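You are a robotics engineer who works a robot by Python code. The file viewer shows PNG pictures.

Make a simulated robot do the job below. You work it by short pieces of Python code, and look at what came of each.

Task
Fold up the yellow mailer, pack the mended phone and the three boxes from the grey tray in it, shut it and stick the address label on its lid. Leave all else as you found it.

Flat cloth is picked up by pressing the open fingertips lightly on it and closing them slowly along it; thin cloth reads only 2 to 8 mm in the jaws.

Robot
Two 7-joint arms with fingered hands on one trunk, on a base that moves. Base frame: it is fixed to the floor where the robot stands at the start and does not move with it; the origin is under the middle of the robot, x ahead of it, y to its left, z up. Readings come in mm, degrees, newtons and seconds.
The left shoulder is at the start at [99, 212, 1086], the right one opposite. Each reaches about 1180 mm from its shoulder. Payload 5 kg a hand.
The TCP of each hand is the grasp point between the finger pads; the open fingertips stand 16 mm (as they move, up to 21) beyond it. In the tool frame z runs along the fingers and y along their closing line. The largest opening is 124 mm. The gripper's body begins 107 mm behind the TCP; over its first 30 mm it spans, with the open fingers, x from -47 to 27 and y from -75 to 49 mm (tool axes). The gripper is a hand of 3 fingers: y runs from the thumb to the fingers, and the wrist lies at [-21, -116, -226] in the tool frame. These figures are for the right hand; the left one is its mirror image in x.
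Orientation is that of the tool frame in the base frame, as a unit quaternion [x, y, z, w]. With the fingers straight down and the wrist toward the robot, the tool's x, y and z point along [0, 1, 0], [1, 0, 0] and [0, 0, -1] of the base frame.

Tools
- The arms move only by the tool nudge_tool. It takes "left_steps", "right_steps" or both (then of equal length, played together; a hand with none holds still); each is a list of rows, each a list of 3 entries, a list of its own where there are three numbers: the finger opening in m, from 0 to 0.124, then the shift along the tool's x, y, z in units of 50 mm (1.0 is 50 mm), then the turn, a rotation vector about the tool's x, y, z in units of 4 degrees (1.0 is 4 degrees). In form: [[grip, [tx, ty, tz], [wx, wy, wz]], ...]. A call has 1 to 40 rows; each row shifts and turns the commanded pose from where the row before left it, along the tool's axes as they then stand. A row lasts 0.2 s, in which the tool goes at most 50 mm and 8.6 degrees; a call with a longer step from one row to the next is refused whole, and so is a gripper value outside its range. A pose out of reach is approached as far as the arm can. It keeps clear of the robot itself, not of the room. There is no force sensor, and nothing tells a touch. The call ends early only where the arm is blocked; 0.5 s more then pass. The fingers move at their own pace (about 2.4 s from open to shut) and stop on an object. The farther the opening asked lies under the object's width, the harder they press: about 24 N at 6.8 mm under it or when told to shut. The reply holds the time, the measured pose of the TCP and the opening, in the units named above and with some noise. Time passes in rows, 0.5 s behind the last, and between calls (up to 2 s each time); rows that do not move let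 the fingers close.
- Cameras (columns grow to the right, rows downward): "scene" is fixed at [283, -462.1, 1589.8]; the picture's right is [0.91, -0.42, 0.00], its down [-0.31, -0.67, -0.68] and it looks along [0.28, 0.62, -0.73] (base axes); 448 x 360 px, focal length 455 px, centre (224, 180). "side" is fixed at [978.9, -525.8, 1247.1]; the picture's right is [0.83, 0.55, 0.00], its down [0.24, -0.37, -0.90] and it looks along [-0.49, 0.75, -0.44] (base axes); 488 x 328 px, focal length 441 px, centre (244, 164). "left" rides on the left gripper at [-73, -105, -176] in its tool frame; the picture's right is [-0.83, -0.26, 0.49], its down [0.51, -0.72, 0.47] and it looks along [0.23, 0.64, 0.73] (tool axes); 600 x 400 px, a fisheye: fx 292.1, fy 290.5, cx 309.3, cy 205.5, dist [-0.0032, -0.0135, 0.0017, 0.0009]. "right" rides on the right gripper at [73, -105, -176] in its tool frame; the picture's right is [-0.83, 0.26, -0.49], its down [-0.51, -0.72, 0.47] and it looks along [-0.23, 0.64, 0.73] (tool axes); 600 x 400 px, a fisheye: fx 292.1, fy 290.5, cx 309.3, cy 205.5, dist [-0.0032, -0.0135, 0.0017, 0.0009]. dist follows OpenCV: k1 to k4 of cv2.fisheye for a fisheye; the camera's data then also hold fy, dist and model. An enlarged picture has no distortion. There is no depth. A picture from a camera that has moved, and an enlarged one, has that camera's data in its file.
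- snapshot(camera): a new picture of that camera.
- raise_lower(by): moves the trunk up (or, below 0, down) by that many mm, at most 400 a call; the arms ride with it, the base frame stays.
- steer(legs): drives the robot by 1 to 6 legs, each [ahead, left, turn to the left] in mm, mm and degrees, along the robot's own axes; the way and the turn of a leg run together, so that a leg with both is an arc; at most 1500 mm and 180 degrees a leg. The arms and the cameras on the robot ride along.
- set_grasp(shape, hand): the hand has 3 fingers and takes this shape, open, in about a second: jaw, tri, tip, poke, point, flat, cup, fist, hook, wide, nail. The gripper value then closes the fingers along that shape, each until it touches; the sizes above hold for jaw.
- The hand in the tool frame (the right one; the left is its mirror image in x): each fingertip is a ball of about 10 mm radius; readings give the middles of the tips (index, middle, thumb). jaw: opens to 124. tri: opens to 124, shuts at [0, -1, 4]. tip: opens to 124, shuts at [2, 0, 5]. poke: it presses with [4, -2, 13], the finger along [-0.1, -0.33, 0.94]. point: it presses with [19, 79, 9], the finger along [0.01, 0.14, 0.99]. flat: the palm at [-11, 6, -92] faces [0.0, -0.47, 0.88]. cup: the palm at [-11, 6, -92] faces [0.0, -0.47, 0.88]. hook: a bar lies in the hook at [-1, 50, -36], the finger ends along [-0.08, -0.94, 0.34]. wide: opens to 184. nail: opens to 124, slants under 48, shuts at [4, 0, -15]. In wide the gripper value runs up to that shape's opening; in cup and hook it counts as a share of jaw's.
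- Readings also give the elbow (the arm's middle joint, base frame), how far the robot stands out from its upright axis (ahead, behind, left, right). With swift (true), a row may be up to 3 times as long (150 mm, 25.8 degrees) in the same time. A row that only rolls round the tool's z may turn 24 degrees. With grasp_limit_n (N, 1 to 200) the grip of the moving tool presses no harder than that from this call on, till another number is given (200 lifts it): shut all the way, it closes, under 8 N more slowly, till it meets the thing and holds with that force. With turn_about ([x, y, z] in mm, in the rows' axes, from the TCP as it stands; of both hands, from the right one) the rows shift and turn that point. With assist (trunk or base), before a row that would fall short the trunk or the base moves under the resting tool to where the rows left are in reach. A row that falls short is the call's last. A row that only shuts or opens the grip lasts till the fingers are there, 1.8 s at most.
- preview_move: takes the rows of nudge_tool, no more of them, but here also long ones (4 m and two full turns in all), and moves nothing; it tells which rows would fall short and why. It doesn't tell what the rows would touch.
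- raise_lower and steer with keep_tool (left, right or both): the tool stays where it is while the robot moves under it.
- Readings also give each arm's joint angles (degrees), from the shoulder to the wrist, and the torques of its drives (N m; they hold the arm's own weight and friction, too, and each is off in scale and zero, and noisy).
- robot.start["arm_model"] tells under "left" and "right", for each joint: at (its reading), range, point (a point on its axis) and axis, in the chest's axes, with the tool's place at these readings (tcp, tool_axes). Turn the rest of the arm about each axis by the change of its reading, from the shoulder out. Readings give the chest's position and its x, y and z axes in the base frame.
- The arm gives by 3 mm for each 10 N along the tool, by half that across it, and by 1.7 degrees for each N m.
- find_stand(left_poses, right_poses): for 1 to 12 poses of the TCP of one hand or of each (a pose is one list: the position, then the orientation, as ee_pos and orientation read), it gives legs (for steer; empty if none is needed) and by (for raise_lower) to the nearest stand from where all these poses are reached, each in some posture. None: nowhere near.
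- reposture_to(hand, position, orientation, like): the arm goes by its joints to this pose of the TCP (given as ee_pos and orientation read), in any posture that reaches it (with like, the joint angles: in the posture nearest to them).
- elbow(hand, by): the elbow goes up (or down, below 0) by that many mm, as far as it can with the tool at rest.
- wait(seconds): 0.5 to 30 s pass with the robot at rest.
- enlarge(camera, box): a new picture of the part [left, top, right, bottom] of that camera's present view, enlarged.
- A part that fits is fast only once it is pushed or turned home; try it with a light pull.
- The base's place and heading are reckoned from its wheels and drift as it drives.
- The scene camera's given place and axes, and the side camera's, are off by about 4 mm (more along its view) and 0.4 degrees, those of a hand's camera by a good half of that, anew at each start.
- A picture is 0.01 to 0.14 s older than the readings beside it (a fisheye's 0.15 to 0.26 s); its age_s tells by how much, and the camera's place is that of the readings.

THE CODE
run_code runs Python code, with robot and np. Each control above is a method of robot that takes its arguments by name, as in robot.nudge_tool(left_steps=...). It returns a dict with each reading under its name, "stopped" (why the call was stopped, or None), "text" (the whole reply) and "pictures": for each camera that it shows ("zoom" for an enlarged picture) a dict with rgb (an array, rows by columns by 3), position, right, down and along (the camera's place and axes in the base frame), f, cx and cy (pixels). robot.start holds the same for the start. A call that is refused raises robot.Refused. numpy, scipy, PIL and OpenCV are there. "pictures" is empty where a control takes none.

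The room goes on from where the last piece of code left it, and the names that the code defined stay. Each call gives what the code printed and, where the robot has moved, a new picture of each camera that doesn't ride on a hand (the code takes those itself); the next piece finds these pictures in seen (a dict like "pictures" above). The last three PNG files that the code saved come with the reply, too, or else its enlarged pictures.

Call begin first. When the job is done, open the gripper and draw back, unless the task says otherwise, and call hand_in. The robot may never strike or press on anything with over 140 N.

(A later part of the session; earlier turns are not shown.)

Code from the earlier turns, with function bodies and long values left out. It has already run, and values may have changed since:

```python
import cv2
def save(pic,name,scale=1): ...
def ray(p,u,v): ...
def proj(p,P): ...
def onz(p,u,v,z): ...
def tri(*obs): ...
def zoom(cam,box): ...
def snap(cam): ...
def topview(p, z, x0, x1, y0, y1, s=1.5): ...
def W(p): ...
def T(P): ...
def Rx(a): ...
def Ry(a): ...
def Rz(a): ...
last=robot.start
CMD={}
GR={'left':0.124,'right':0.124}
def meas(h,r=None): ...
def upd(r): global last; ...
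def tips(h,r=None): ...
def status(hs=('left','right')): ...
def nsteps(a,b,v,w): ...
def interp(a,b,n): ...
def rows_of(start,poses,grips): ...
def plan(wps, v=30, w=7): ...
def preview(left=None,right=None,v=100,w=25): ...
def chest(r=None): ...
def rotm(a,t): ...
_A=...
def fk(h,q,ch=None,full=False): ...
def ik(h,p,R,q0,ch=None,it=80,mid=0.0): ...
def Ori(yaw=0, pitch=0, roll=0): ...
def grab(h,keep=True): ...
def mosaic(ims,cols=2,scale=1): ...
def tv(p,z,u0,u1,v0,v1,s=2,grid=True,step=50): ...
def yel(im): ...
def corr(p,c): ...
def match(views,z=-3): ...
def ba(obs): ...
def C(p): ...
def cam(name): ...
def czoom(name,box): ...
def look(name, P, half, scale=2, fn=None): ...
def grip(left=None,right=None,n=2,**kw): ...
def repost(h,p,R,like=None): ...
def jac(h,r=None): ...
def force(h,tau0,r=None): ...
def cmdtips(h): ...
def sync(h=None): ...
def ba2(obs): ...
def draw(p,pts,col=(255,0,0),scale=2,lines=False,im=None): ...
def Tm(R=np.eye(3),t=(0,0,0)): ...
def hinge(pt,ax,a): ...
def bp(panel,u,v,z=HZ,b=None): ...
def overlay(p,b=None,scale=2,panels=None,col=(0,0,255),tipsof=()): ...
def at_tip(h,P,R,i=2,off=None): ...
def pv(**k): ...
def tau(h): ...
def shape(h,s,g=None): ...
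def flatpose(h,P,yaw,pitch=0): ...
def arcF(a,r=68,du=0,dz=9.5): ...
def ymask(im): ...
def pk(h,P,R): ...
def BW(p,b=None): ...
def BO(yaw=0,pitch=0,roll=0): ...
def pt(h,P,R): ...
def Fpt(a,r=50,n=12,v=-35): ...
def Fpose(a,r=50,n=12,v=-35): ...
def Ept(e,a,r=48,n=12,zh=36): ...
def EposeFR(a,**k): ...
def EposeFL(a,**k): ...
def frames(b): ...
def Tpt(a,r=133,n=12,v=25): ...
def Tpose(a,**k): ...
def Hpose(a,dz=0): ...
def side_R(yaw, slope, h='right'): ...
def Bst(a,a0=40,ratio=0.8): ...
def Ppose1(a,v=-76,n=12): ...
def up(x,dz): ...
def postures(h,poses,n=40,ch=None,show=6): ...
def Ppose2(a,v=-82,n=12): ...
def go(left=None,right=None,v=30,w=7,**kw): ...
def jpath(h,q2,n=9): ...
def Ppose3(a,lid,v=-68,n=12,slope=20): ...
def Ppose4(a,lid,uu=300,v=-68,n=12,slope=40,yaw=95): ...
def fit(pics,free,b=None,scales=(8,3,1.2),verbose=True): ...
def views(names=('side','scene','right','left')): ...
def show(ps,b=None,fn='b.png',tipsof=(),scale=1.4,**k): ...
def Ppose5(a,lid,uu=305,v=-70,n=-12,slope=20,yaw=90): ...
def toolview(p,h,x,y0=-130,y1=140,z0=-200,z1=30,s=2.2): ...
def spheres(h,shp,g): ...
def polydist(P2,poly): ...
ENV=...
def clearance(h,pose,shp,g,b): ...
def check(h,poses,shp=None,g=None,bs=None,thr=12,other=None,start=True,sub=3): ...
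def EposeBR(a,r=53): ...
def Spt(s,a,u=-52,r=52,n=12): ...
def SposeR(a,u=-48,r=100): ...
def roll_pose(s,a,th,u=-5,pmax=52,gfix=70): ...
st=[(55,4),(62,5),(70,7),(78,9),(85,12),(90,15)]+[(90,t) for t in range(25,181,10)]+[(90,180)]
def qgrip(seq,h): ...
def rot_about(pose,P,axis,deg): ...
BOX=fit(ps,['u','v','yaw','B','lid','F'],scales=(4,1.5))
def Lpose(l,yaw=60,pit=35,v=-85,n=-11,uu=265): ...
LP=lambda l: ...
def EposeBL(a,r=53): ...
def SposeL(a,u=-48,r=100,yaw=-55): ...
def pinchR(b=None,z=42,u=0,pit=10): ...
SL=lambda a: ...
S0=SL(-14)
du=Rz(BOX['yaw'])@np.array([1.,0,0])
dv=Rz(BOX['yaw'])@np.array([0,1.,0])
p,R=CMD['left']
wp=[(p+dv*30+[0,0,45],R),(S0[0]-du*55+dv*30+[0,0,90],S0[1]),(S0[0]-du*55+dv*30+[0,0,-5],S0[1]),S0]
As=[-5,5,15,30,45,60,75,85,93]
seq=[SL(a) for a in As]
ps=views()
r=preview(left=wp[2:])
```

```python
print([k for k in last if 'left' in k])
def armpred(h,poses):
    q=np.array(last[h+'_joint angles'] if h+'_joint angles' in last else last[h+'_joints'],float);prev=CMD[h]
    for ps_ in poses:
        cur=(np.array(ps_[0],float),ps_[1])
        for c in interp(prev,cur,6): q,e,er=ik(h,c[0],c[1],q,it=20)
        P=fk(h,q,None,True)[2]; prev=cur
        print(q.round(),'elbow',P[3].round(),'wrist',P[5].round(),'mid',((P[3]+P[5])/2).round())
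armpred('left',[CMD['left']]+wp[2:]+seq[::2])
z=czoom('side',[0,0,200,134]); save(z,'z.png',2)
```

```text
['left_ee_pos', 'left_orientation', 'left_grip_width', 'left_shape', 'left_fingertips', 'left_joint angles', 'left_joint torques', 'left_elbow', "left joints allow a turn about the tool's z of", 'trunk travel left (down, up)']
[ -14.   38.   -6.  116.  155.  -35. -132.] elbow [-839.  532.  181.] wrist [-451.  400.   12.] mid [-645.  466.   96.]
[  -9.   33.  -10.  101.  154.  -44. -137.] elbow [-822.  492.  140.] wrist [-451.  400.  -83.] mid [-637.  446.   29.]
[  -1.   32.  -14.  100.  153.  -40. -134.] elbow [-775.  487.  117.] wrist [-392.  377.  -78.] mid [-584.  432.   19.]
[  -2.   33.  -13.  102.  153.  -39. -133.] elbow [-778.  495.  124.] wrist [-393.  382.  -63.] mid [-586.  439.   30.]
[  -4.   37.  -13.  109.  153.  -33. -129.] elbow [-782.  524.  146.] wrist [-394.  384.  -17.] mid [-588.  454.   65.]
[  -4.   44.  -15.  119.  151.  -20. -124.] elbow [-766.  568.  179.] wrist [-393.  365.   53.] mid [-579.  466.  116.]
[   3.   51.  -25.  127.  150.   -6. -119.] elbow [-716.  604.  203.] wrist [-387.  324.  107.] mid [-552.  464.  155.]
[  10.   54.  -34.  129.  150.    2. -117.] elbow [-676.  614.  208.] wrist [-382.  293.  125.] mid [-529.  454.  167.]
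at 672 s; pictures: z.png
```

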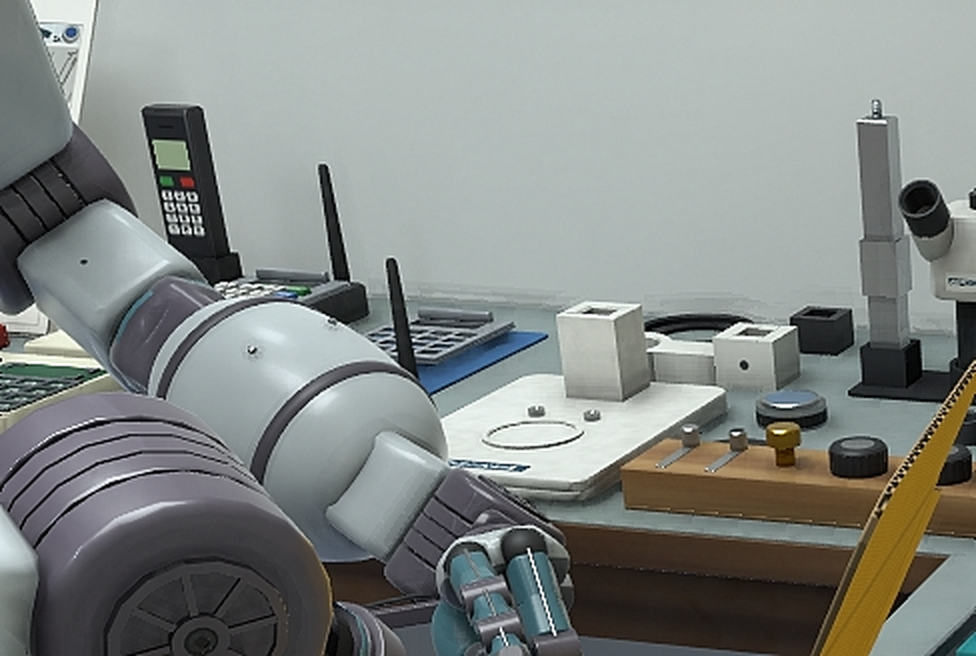

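```python
def armclear(h,poses,verbose=True):
    q=np.array(last[h+'_joint angles'],float);prev=CMD[h];worst=(1e9,);mg=1e9;rg=_A[h][5]
    for k,ps_ in enumerate(poses):
        cur=(np.array(ps_[0],float),ps_[1])
        for c in interp(prev,cur,6):
            q,e,er=ik(h,c[0],c[1],q,it=20);P=fk(h,q,None,True)[2]
            mg=min(mg,np.minimum(q-rg[:,0],rg[:,1]-q).min())
            for t,r in ((0,62),(0.2,50),(0.4,72),(0.5,78),(0.62,78),(0.8,50),(1,56)):
                Q=P[3]*(1-t)+P[5]*t
                for n,bx in ENV.items():
                    bx=np.array(bx,float);d=np.linalg.norm(np.maximum(np.maximum(bx[:,0]-Q,Q-bx[:,1]),0))-r
                    if d<worst[0]: worst=(round(d),n,t,k)
        prev=cur
    print(h,'arm clearance',worst,'joint margin',round(mg),'end q',q.round(),'elbow',P[3].round())
for yaw,p0 in [(-48,58),(-48,46),(-35,46),(-35,52),(-25,46)]:
    SL=lambda a: pt('left',Spt('L',a,u=-50,r=100),Ori(np.interp(a,[20,90],[yaw,-50]),np.interp(a,[0,90],[p0,42])))
    S0=SL(-11)
    wp=[(S0[0]-du*45+[0,0,60],S0[1]),(S0[0]-du*45+[0,0,0],S0[1]),S0]
    seq=[SL(a) for a in As]
    print(yaw,p0); armclear('left',wp+seq); check('left',wp,thr=20); pv(left=wp+seq)
```

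```text
-48 58
left arm clearance (-14, 'bench', 0.5, 3) joint margin 9 end q [  16.   59.  -40.  130.  152.    5. -115.] elbow [-642.  637.  237.]
left clearances <20: {'iL': (1.8, 'idx1', 2), 'sL': (19.6, 'idxtip', 1)}
every row is in reach
-48 46
left arm clearance (-4, 'bench', 0.62, 2) joint margin 9 end q [  16.   59.  -40.  130.  152.    5. -116.] elbow [-642.  637.  237.]
left clearances <20: {'iL': (-8.4, 'idx1', 2), 'sL': (19.4, 'idxtip', 1)}
every row is in reach
-35 46
left arm clearance (18, 'bench', 0.62, 0) joint margin 5 end q [  16.   58.  -39.  130.  159.    5. -122.] elbow [-645.  635.  234.]
left clearances <20: {'iL': (-3.2, 'idx1', 2), 'sL': (19.5, 'idxtip', 1)}
every row is in reach
-35 52
left arm clearance (16, 'bench', 0.62, 0) joint margin 6 end q [  16.   58.  -39.  130.  158.    5. -122.] elbow [-645.  635.  234.]
left clearances <20: {'iL': (1.1, 'idx1', 2), 'sL': (19.5, 'idxtip', 1)}
every row is in reach
-25 46
left arm clearance (22, 'bench', 0.62, 0) joint margin 1 end q [  15.   58.  -39.  130.  163.    5. -127.] elbow [-647.  634.  232.]
left clearances <20: {'iL': (-0.0, 'idx1', 2), 'sL': (19.5, 'idxtip', 1)}
every row is in reach
at 672 s; pictures: scene, side
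```

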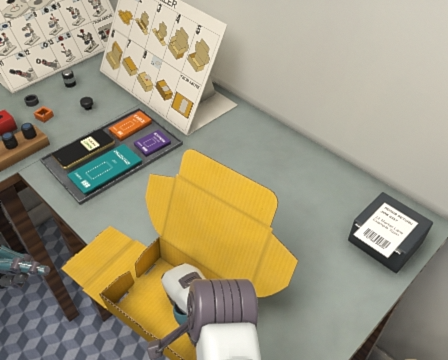

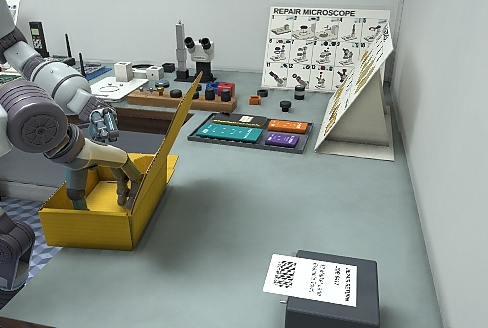

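```python
def armnow(h):
    q=np.array(last[h+'_joint angles'],float);P=fk(h,q,None,True)[2];worst=(1e9,)
    for t,r in ((0,62),(0.2,50),(0.4,72),(0.5,78),(0.62,78),(0.8,50),(1,56)):
        Q=P[3]*(1-t)+P[5]*t
        for n,bx in ENV.items():
            bx=np.array(bx,float);d=np.linalg.norm(np.maximum(np.maximum(bx[:,0]-Q,Q-bx[:,1]),0))-r
            if d<worst[0]: worst=(round(d),n,t)
    print(h,'arm now',worst,q.round(),'elbow',P[3].round(),'wrist',P[5].round());return worst[0]
SL=lambda a: pt('left',Spt('L',a,u=-50,r=100),Ori(np.interp(a,[20,90],[-28,-50]),np.interp(a,[0,90],[51,42])))
S0=SL(-11)
armnow('left')
go(left=[(S0[0]-du*45+[0,0,80],S0[1])],v=12,w=3); armnow('left')
for dz in (55,30,0):
    go(left=[(S0[0]-du*45+[0,0,dz],S0[1])],v=12)
    if armnow('left')<18: break
```

```text
left arm now (9, 'bench', 0.62) [ -14.   38.   -6.  115.  155.  -36. -132.] elbow [-838.  530.  180.] wrist [-451.  400.    9.]
left arm now (93, 'bench', 0.5) [ -22.   21.   -4.  126.  137.  -16. -126.] elbow [-928.  409.  161.] wrist [-515.  304.   41.]
left arm now (91, 'bench', 0.5) [ -21.   19.   -3.  122.  137.  -19. -128.] elbow [-928.  391.  153.] wrist [-515.  306.   15.]
left arm now (90, 'bench', 0.5) [ -20.   17.   -3.  118.  138.  -22. -130.] elbow [-923.  377.  145.] wrist [-514.  306.   -9.]
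left arm now (93, 'bench', 0.5) [ -19.   14.   -2.  114.  138.  -26. -132.] elbow [-919.  357.  134.] wrist [-515.  304.  -41.]
at 677 s; pictures: scene, side
```

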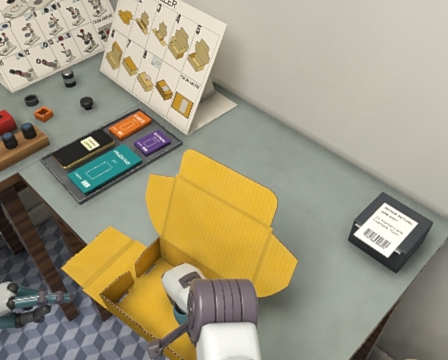

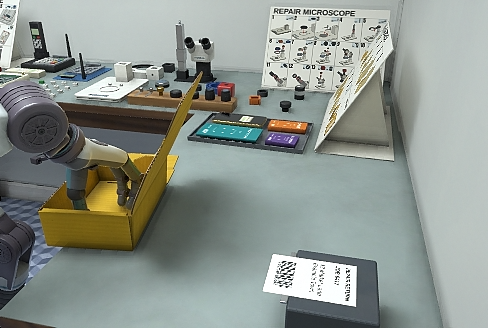

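```python
seq=[SL(a) for a in As]
armclear('left',[S0]+seq); pv(left=[S0]+seq)
go(left=[S0],v=12)
go(left=[SL(a) for a in (-5,5,15,30,45)],v=10); armnow('left')
BOX['L']=47
ps=views(); show(ps,tipsof=('left',))
```

```text
left arm clearance (61, 'bench', 0.5, 5) joint margin 14 end q [  17.   59.  -41.  130.  147.    5. -110.] elbow [-638.  639.  239.]
every row is in reach
left arm now (62, 'bench', 0.5) [ -11.   39.  -13.  126.  136.   -5. -113.] elbow [-816.  538.  173.] wrist [-440.  325.   76.]
at 682 s; pictures: scene, side, b.png
```

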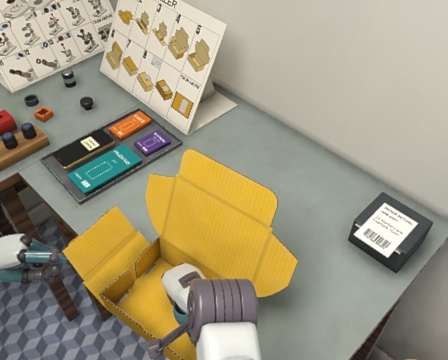

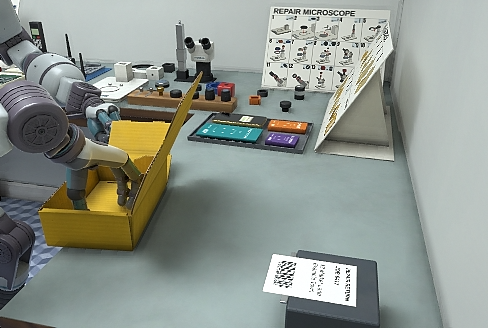

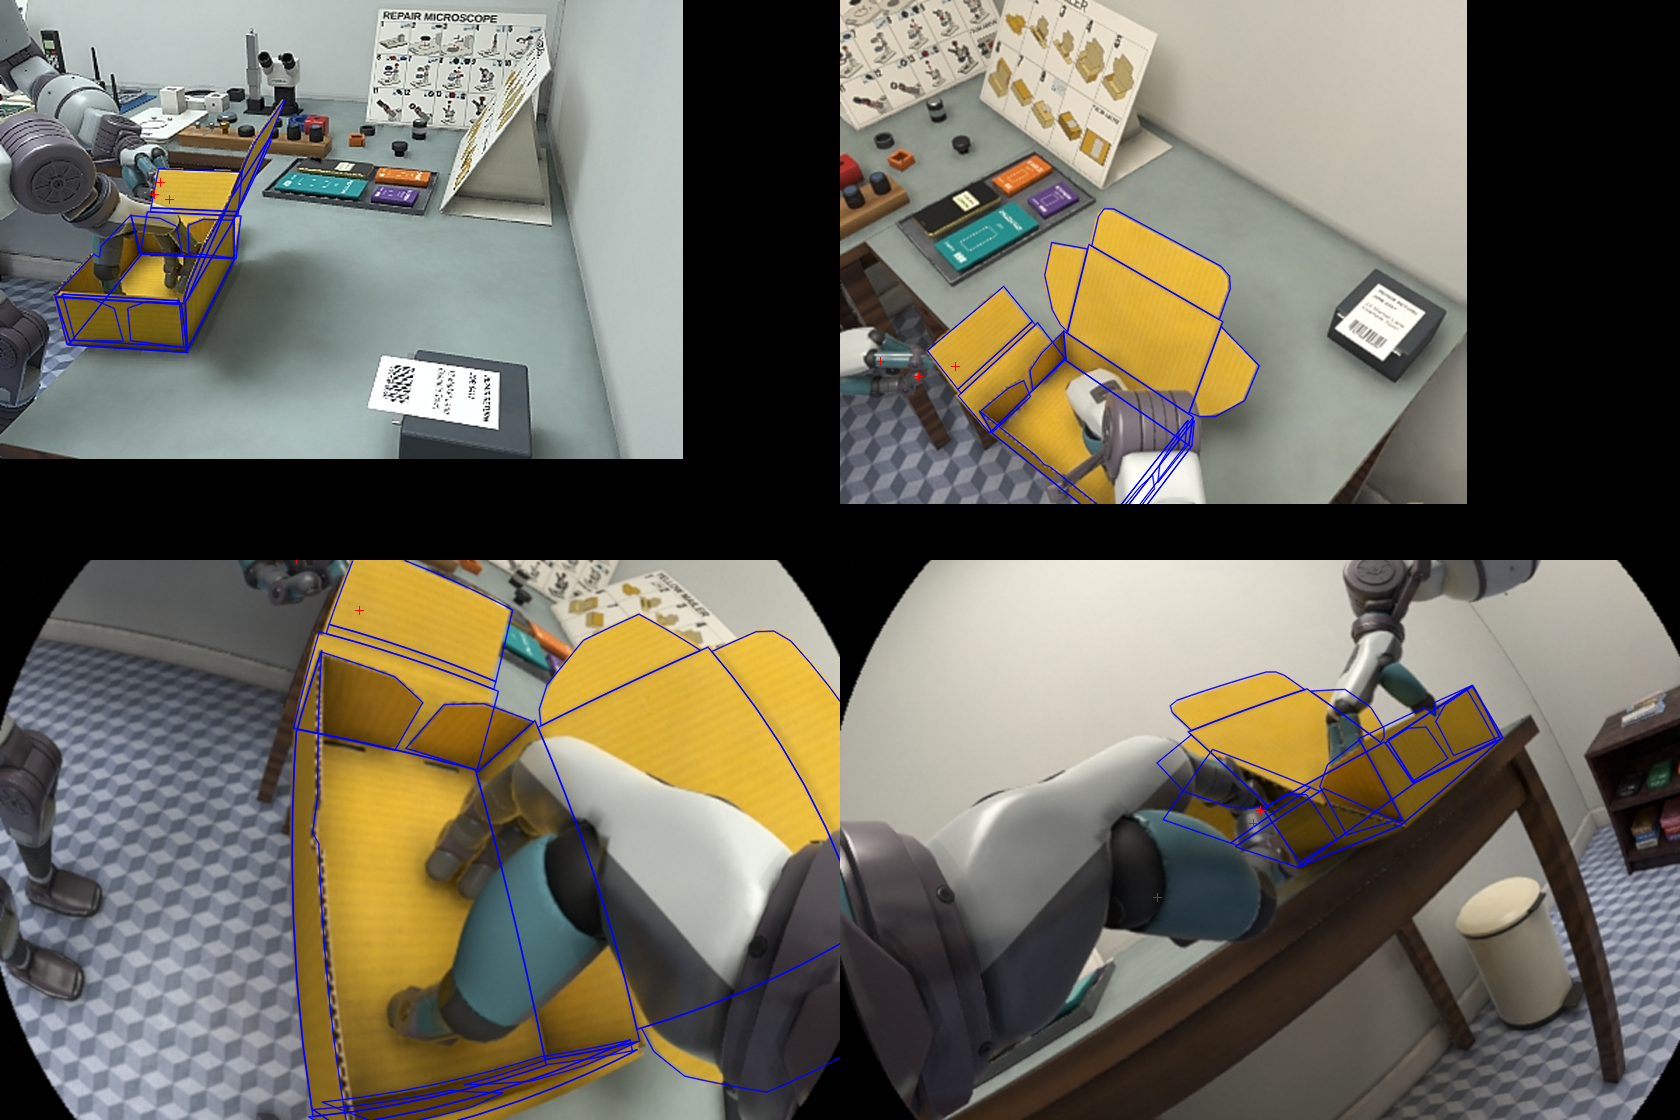

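```python
go(left=[SL(a) for a in (60,75,85,93)],v=10); armnow('left')
BOX['L']=90;BOX['iL']=8
ps0=views(('scene','right'))
ims=[overlay(p,scale=1.4) for p in ps0]
go(left=[SL(a) for a in (80,65,50,38)],v=14); armnow('left')
BOX['L']=55;BOX['iL']=3
ps=views(('scene','right','side')); b=fit(ps,['L','iL','u','v','yaw'])
save(mosaic(ims+[overlay(p,b,scale=1.4) for p in ps[:2]]),'b.png')
```

```text
left arm now (65, 'block', 0.5) [  18.   60.  -42.  130.  141.    5. -104.] elbow [-634.  641.  241.] wrist [-371.  299.  138.]
left arm now (60, 'bench', 0.5) [ -13.   34.  -10.  125.  129.   -8. -109.] elbow [-843.  504.  160.] wrist [-450.  323.   63.]
{'L': 53.7, 'iL': 3.1, 'u': -149.8, 'v': -71.4, 'yaw': 8.2} inliers 0.56
at 686 s; pictures: scene, side, b.png
```

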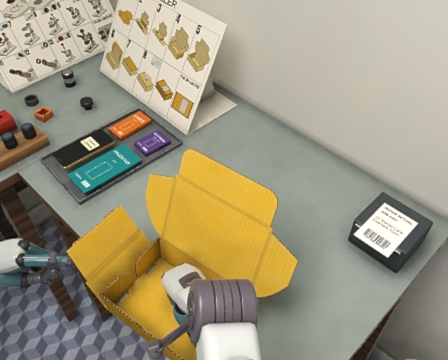

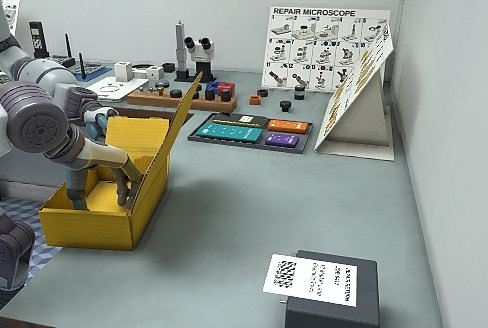

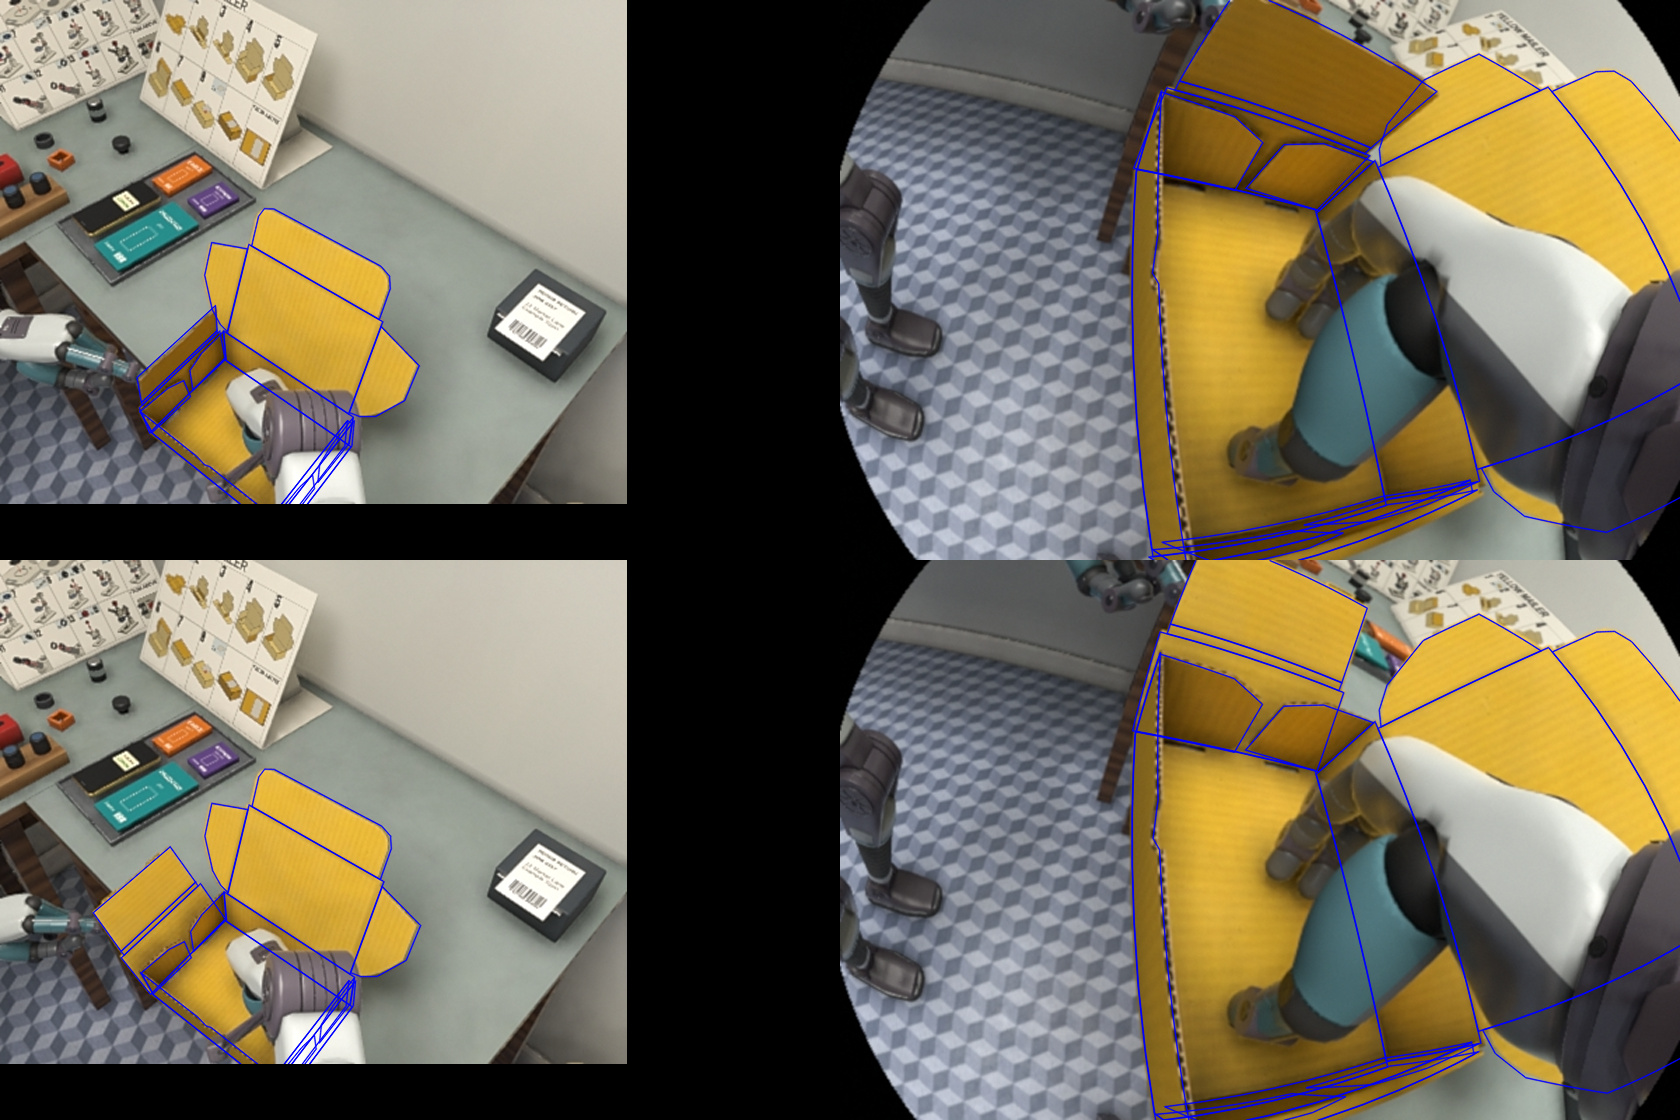

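```python
BOX.update(L=54,iL=3,u=-150,v=-70.4,yaw=8.0)
du=Rz(BOX['yaw'])@np.array([1.,0,0]); dv=Rz(BOX['yaw'])@np.array([0,1.,0])
rp=[roll_pose('L',a,th) for a,th in st]
R0=rp[0][0]; print(R0[0].round(),R0[2],[ (x[0][0].round().tolist(),round(x[0][2],3)) for x in rp[::3]])
p,R=CMD['left']
pre=(R0[0]+dv*45+[0,0,10],R0[1])
free=(np.array([-215,215,90.]),Ori(-60,40))
wp=[(p-du*15+dv*30+[0,0,10],R),free]
check('left',wp,thr=20); armclear('left',wp+[pre,R0[:2]]+[x[0][:2] for x in rp])
pv(left=wp+[pre,R0[:2]]+[x[0][:2] for x in rp])
check('left',[x[0] for x in rp],'jaw',0.07,bs=[x[1] for x in rp],start=False,thr=20)
```

```text
[-186.  153.   68.] 0.07 [([-186.0, 153.0, 68.0], 0.07), ([-180.0, 104.0, 93.0], 0.07), ([-174.0, 63.0, 95.0], 0.07), ([-170.0, 39.0, 82.0], 0.07), ([-169.0, 27.0, 69.0], np.float64(0.063)), ([-168.0, 25.0, 54.0], np.float64(0.052)), ([-169.0, 29.0, 42.0], np.float64(0.035)), ([-170.0, 39.0, 34.0], np.float64(0.014))]
left clearances <20: {}
left arm clearance (18, 'block', 0.5, 4) joint margin 16 end q [ 65.  44. -66. 118.  68. -58. -20.] elbow [-380.  550.  245.]
every row is in reach
left clearances <20: {'iL': (-8.1, 'mid2', 0), 'L': (1.0, 'thbtip', 21), 'FL': (-2.0, 'idxtip', 22), 'BL': (1.8, 'midtip', 22), 'sL': (11.2, 'thb2', 22), 'otherhand': (12.1, 'mid2/idx1', 17), 'base': (15.5, 'idxtip', 22), 'table': (18.5, 'idxtip', 22)}
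at 686 s; pictures: scene, side
```

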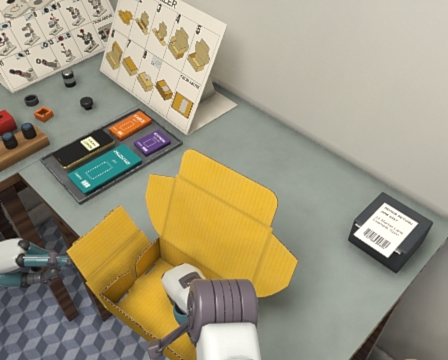

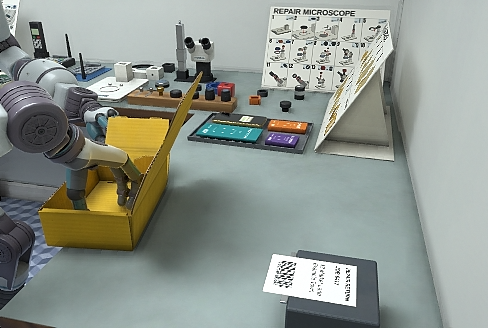

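```python
go(left=wp,v=18,w=4); armnow('left')
shape('left','jaw',0.07)
pre=(R0[0]+dv*35+[0,0,22],R0[1])
check('left',[pre],thr=20)
go(left=[pre],v=15,w=3); armnow('left')
ps=views(); show(ps,tipsof=('left',))
```

```text
left arm now (92, 'block', 0.62) [  6.  66. -17. 124. 136. -21. -90.] elbow [-663.  673.  301.] wrist [-311.  429.  186.]
left jaw 70.8 [[-8.6, 44.5, 5.1], [15.3, 44.2, 4.9], [-0.1, -46.7, 3.8]]
left clearances <20: {}
left arm now (26, 'block', 0.62) [ 23.  53. -22. 107. 141. -55. -97.] elbow [-604.  612.  205.] wrist [-203.  439.  135.]
at 694 s; pictures: scene, side, b.png
```

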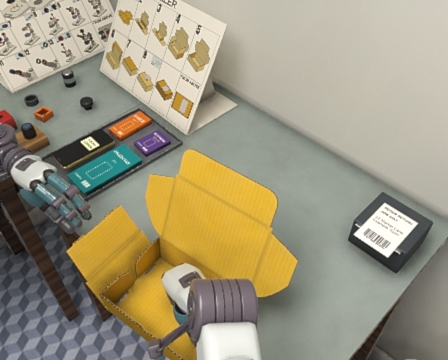

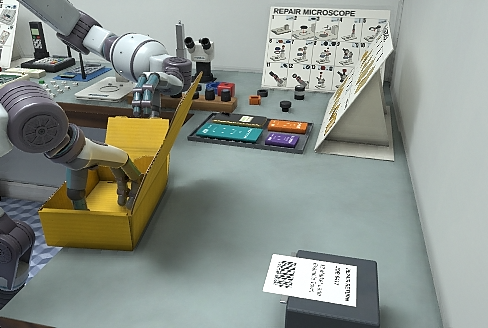

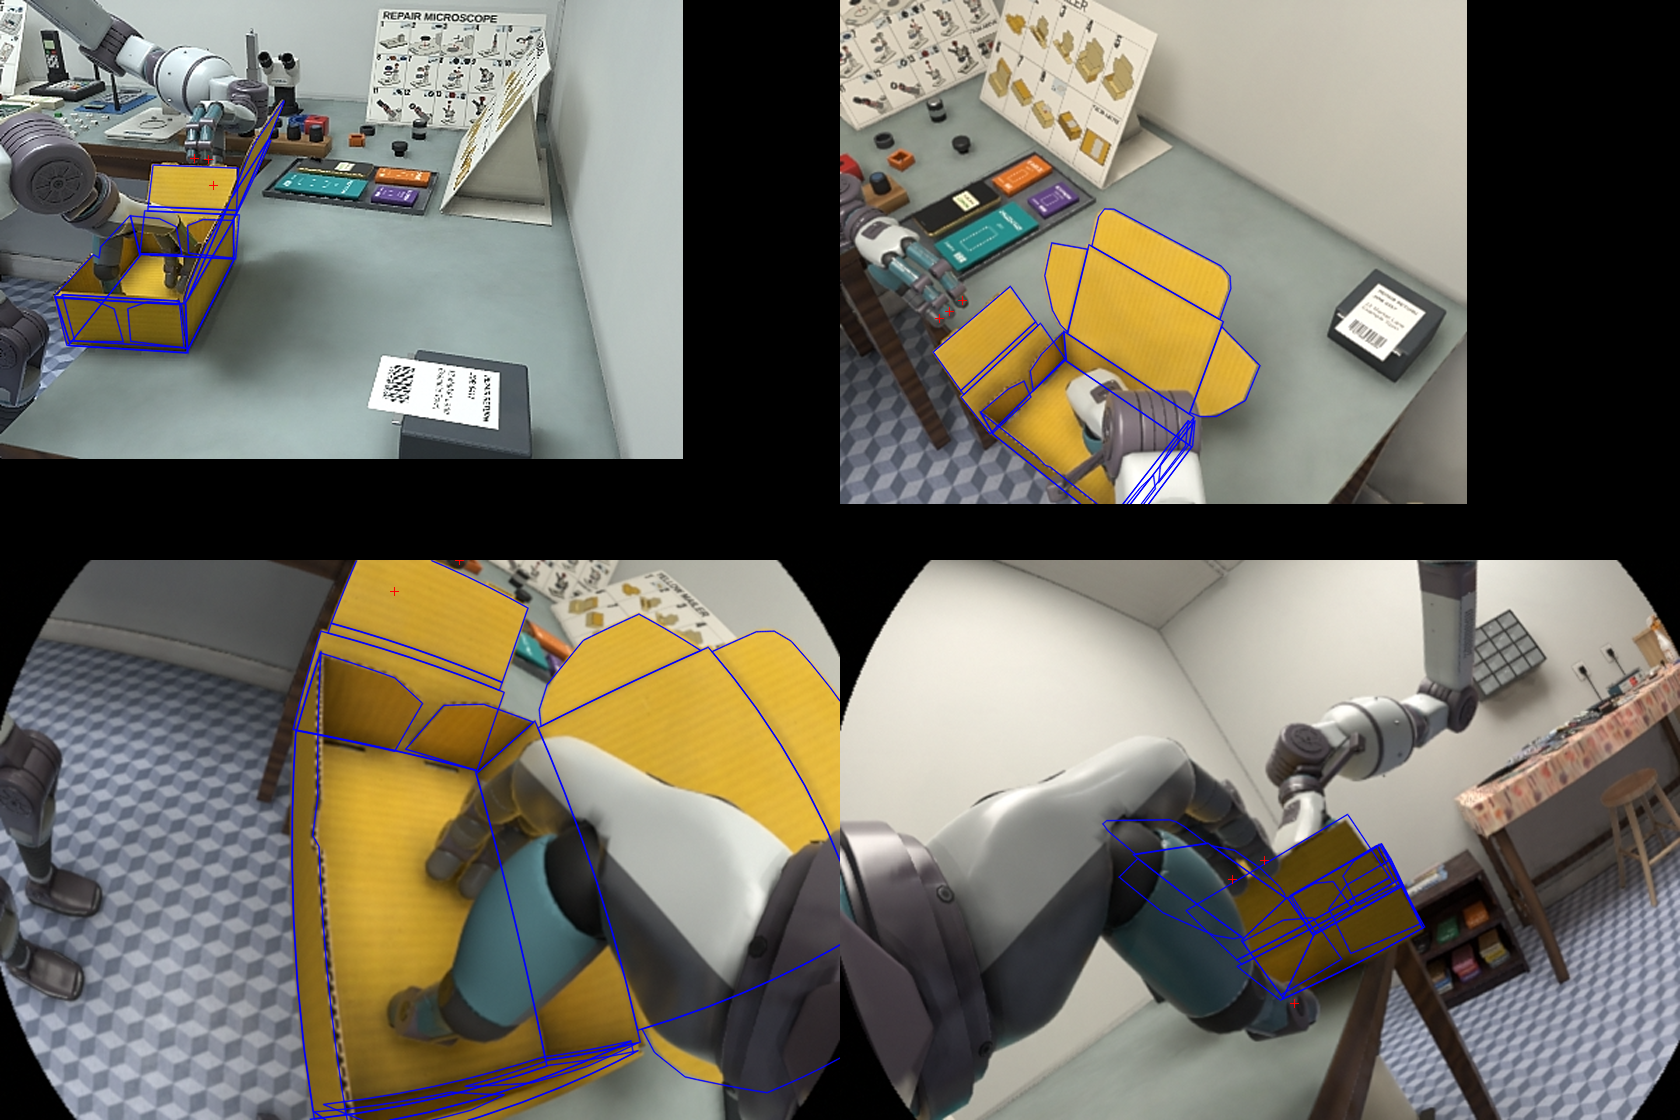

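```python
upd(robot.elbow(hand='left',by=50)); armnow('left')
seq=qgrip([x[0] for x in rp],'left')
if pv(left=seq):
    go(left=seq[:1],v=10); armnow('left')
    go(left=seq[1:10],v=8,w=3); armnow('left')
    BOX.update(rp[9][1])
    ps=views(); show(ps,tipsof=('left',))
```

```text
left arm now (42, 'block', 0.62) [  29.   60.  -34.  107.  151.  -50. -105.] elbow [-579.  642.  250.] wrist [-202.  438.  136.]
every row is in reach
left arm now (20, 'block', 0.62) [  28.   52.  -31.  106.  142.  -51. -100.] elbow [-582.  609.  201.] wrist [-198.  405.  112.]
left arm now (47, 'block', 0.4) [ 36.  45. -40. 109. 133. -41. -92.] elbow [-529.  562.  166.] wrist [-183.  289.  127.]
at 701 s; pictures: scene, side, b.png
```

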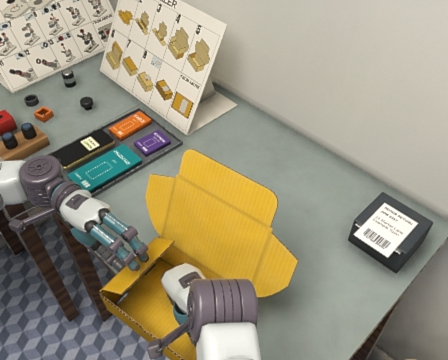

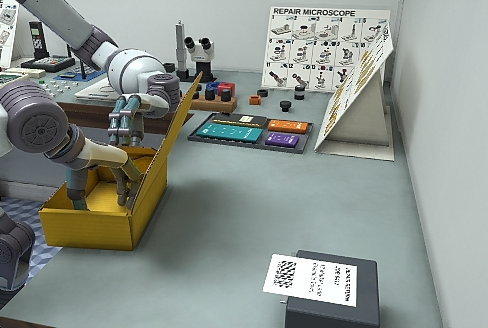

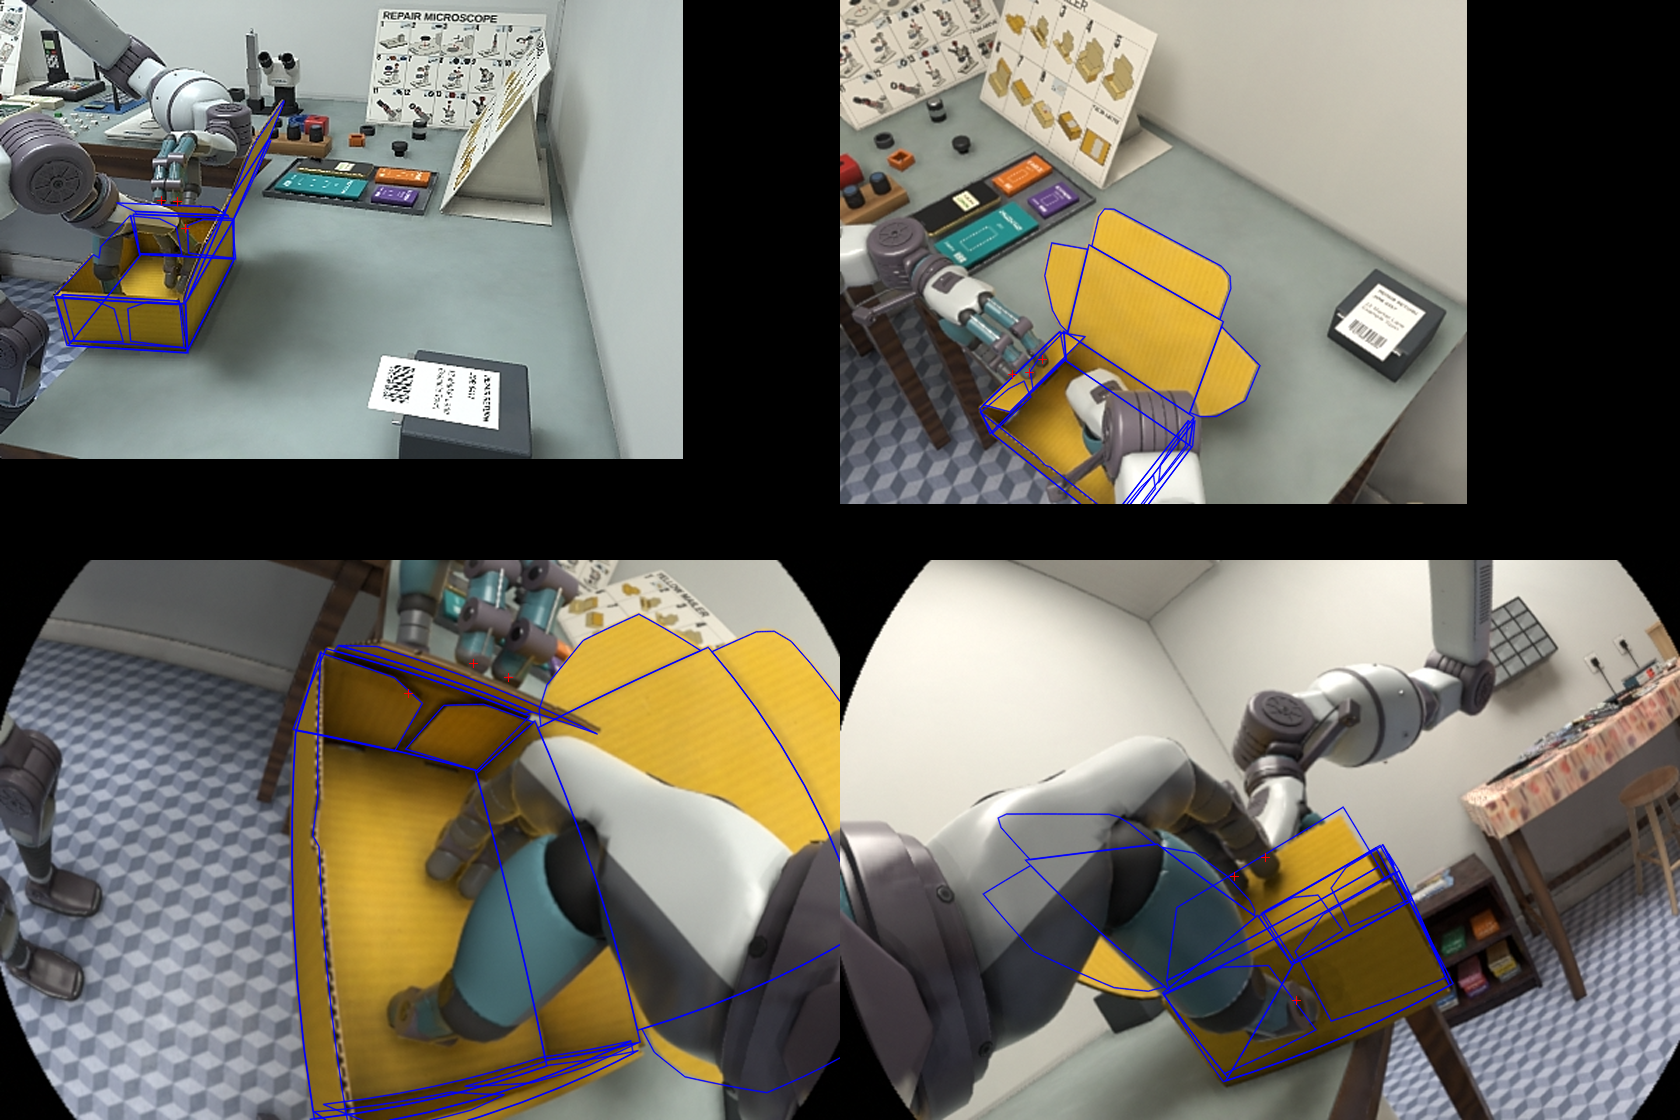

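```python
go(left=seq[10:17],v=6,w=3); armnow('left'); status()
BOX.update(rp[16][1])
ps=views(); show(ps,tipsof=('left',))
```

```text
left arm now (142, 'block', 0.4) [ 65.  50. -70. 116.  85. -36. -35.] elbow [-404.  585.  270.] wrist [-173.  210.  225.]
left pos [-168.38   25.19   48.8 ] err [ 0.14 -0.29 -0.94] rerr [ 0.14 -0.16 -0.05] grip 42.6 jaw
   joints [65.4, 50.0, -70.2, 116.5, 84.7, -35.9, -35.3] elbow [-402.  586.  267.]
right pos [-147.13  -96.19   18.6 ] err [-1.27 -0.98  7.6 ] rerr [-0.08 -0.21  0.08] grip 69.2 jaw
   joints [51.4, 51.6, -49.9, 117.6, 66.2, -58.2, -20.4] elbow [-464. -543.  237.]
at 704 s; pictures: scene, side, b.png
```

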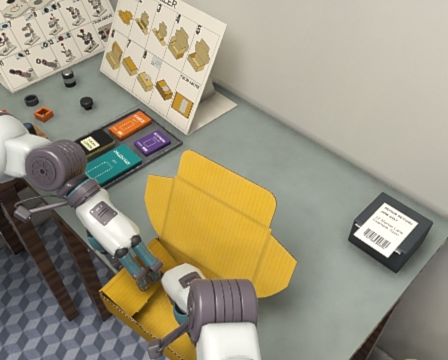

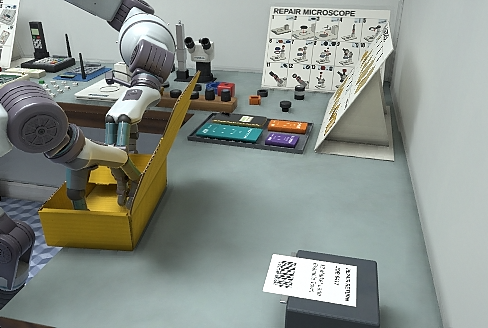

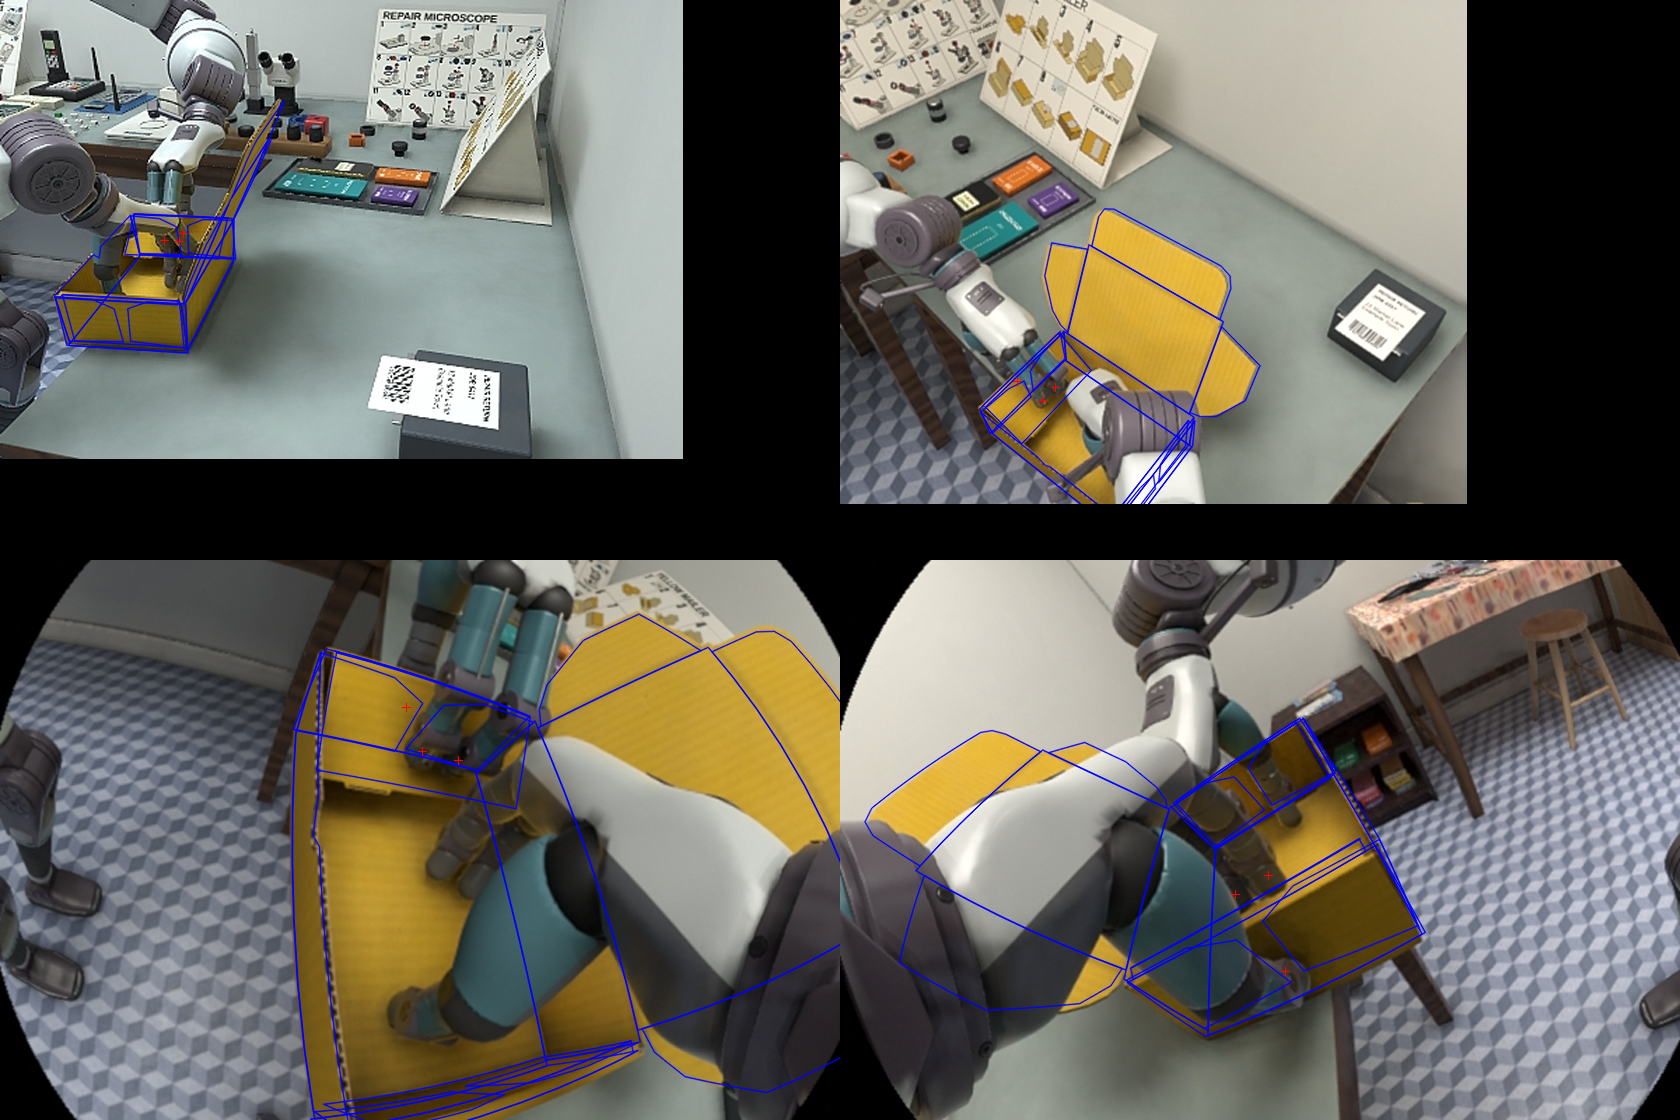

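```python
go(left=seq[17:],v=4,w=2); r=grip(left=GR['left'],n=3); status()
BOX.update(rp[-1][1])
print(tips('left'), [ (Rz(-BOX['yaw'])@(t-np.array([BOX['u'],BOX['v'],0]))).round(1) for t in tips('left')])
z=look('right',BW((-10,100,20)),80); 
save(mosaic([overlay(z,scale=1.4),z['rgb'].repeat(1,0) if False else cv2.resize(z['rgb'],None,fx=1.4,fy=1.4)]),'b.png')
```

```text
left pos [-170.59   37.9    35.2 ] err [ 0.03 -2.49  1.95] rerr [-0.95 -0.36 -0.24] grip 22.7 jaw
   joints [72.4, 46.0, -75.0, 117.4, 70.1, -51.5, -18.2] elbow [-356.  565.  282.]
right pos [-147.36  -96.54   18.6 ] err [-1.5  -1.32  7.6 ] rerr [-0.08 -0.21  0.08] grip 69.3 jaw
   joints [51.4, 51.6, -49.9, 117.6, 66.2, -58.3, -20.4] elbow [-464. -543.  237.]
[[-175.55   16.63   32.36]
 [-152.92   20.18   31.33]
 [-173.77   54.65   32.82]] [array([-13.2,  89.7,  32.4]), array([ 9.7, 90.1, 31.3]), array([ -6.1, 127.1,  32.8])]
at 708 s; pictures: scene, side, b.png
```

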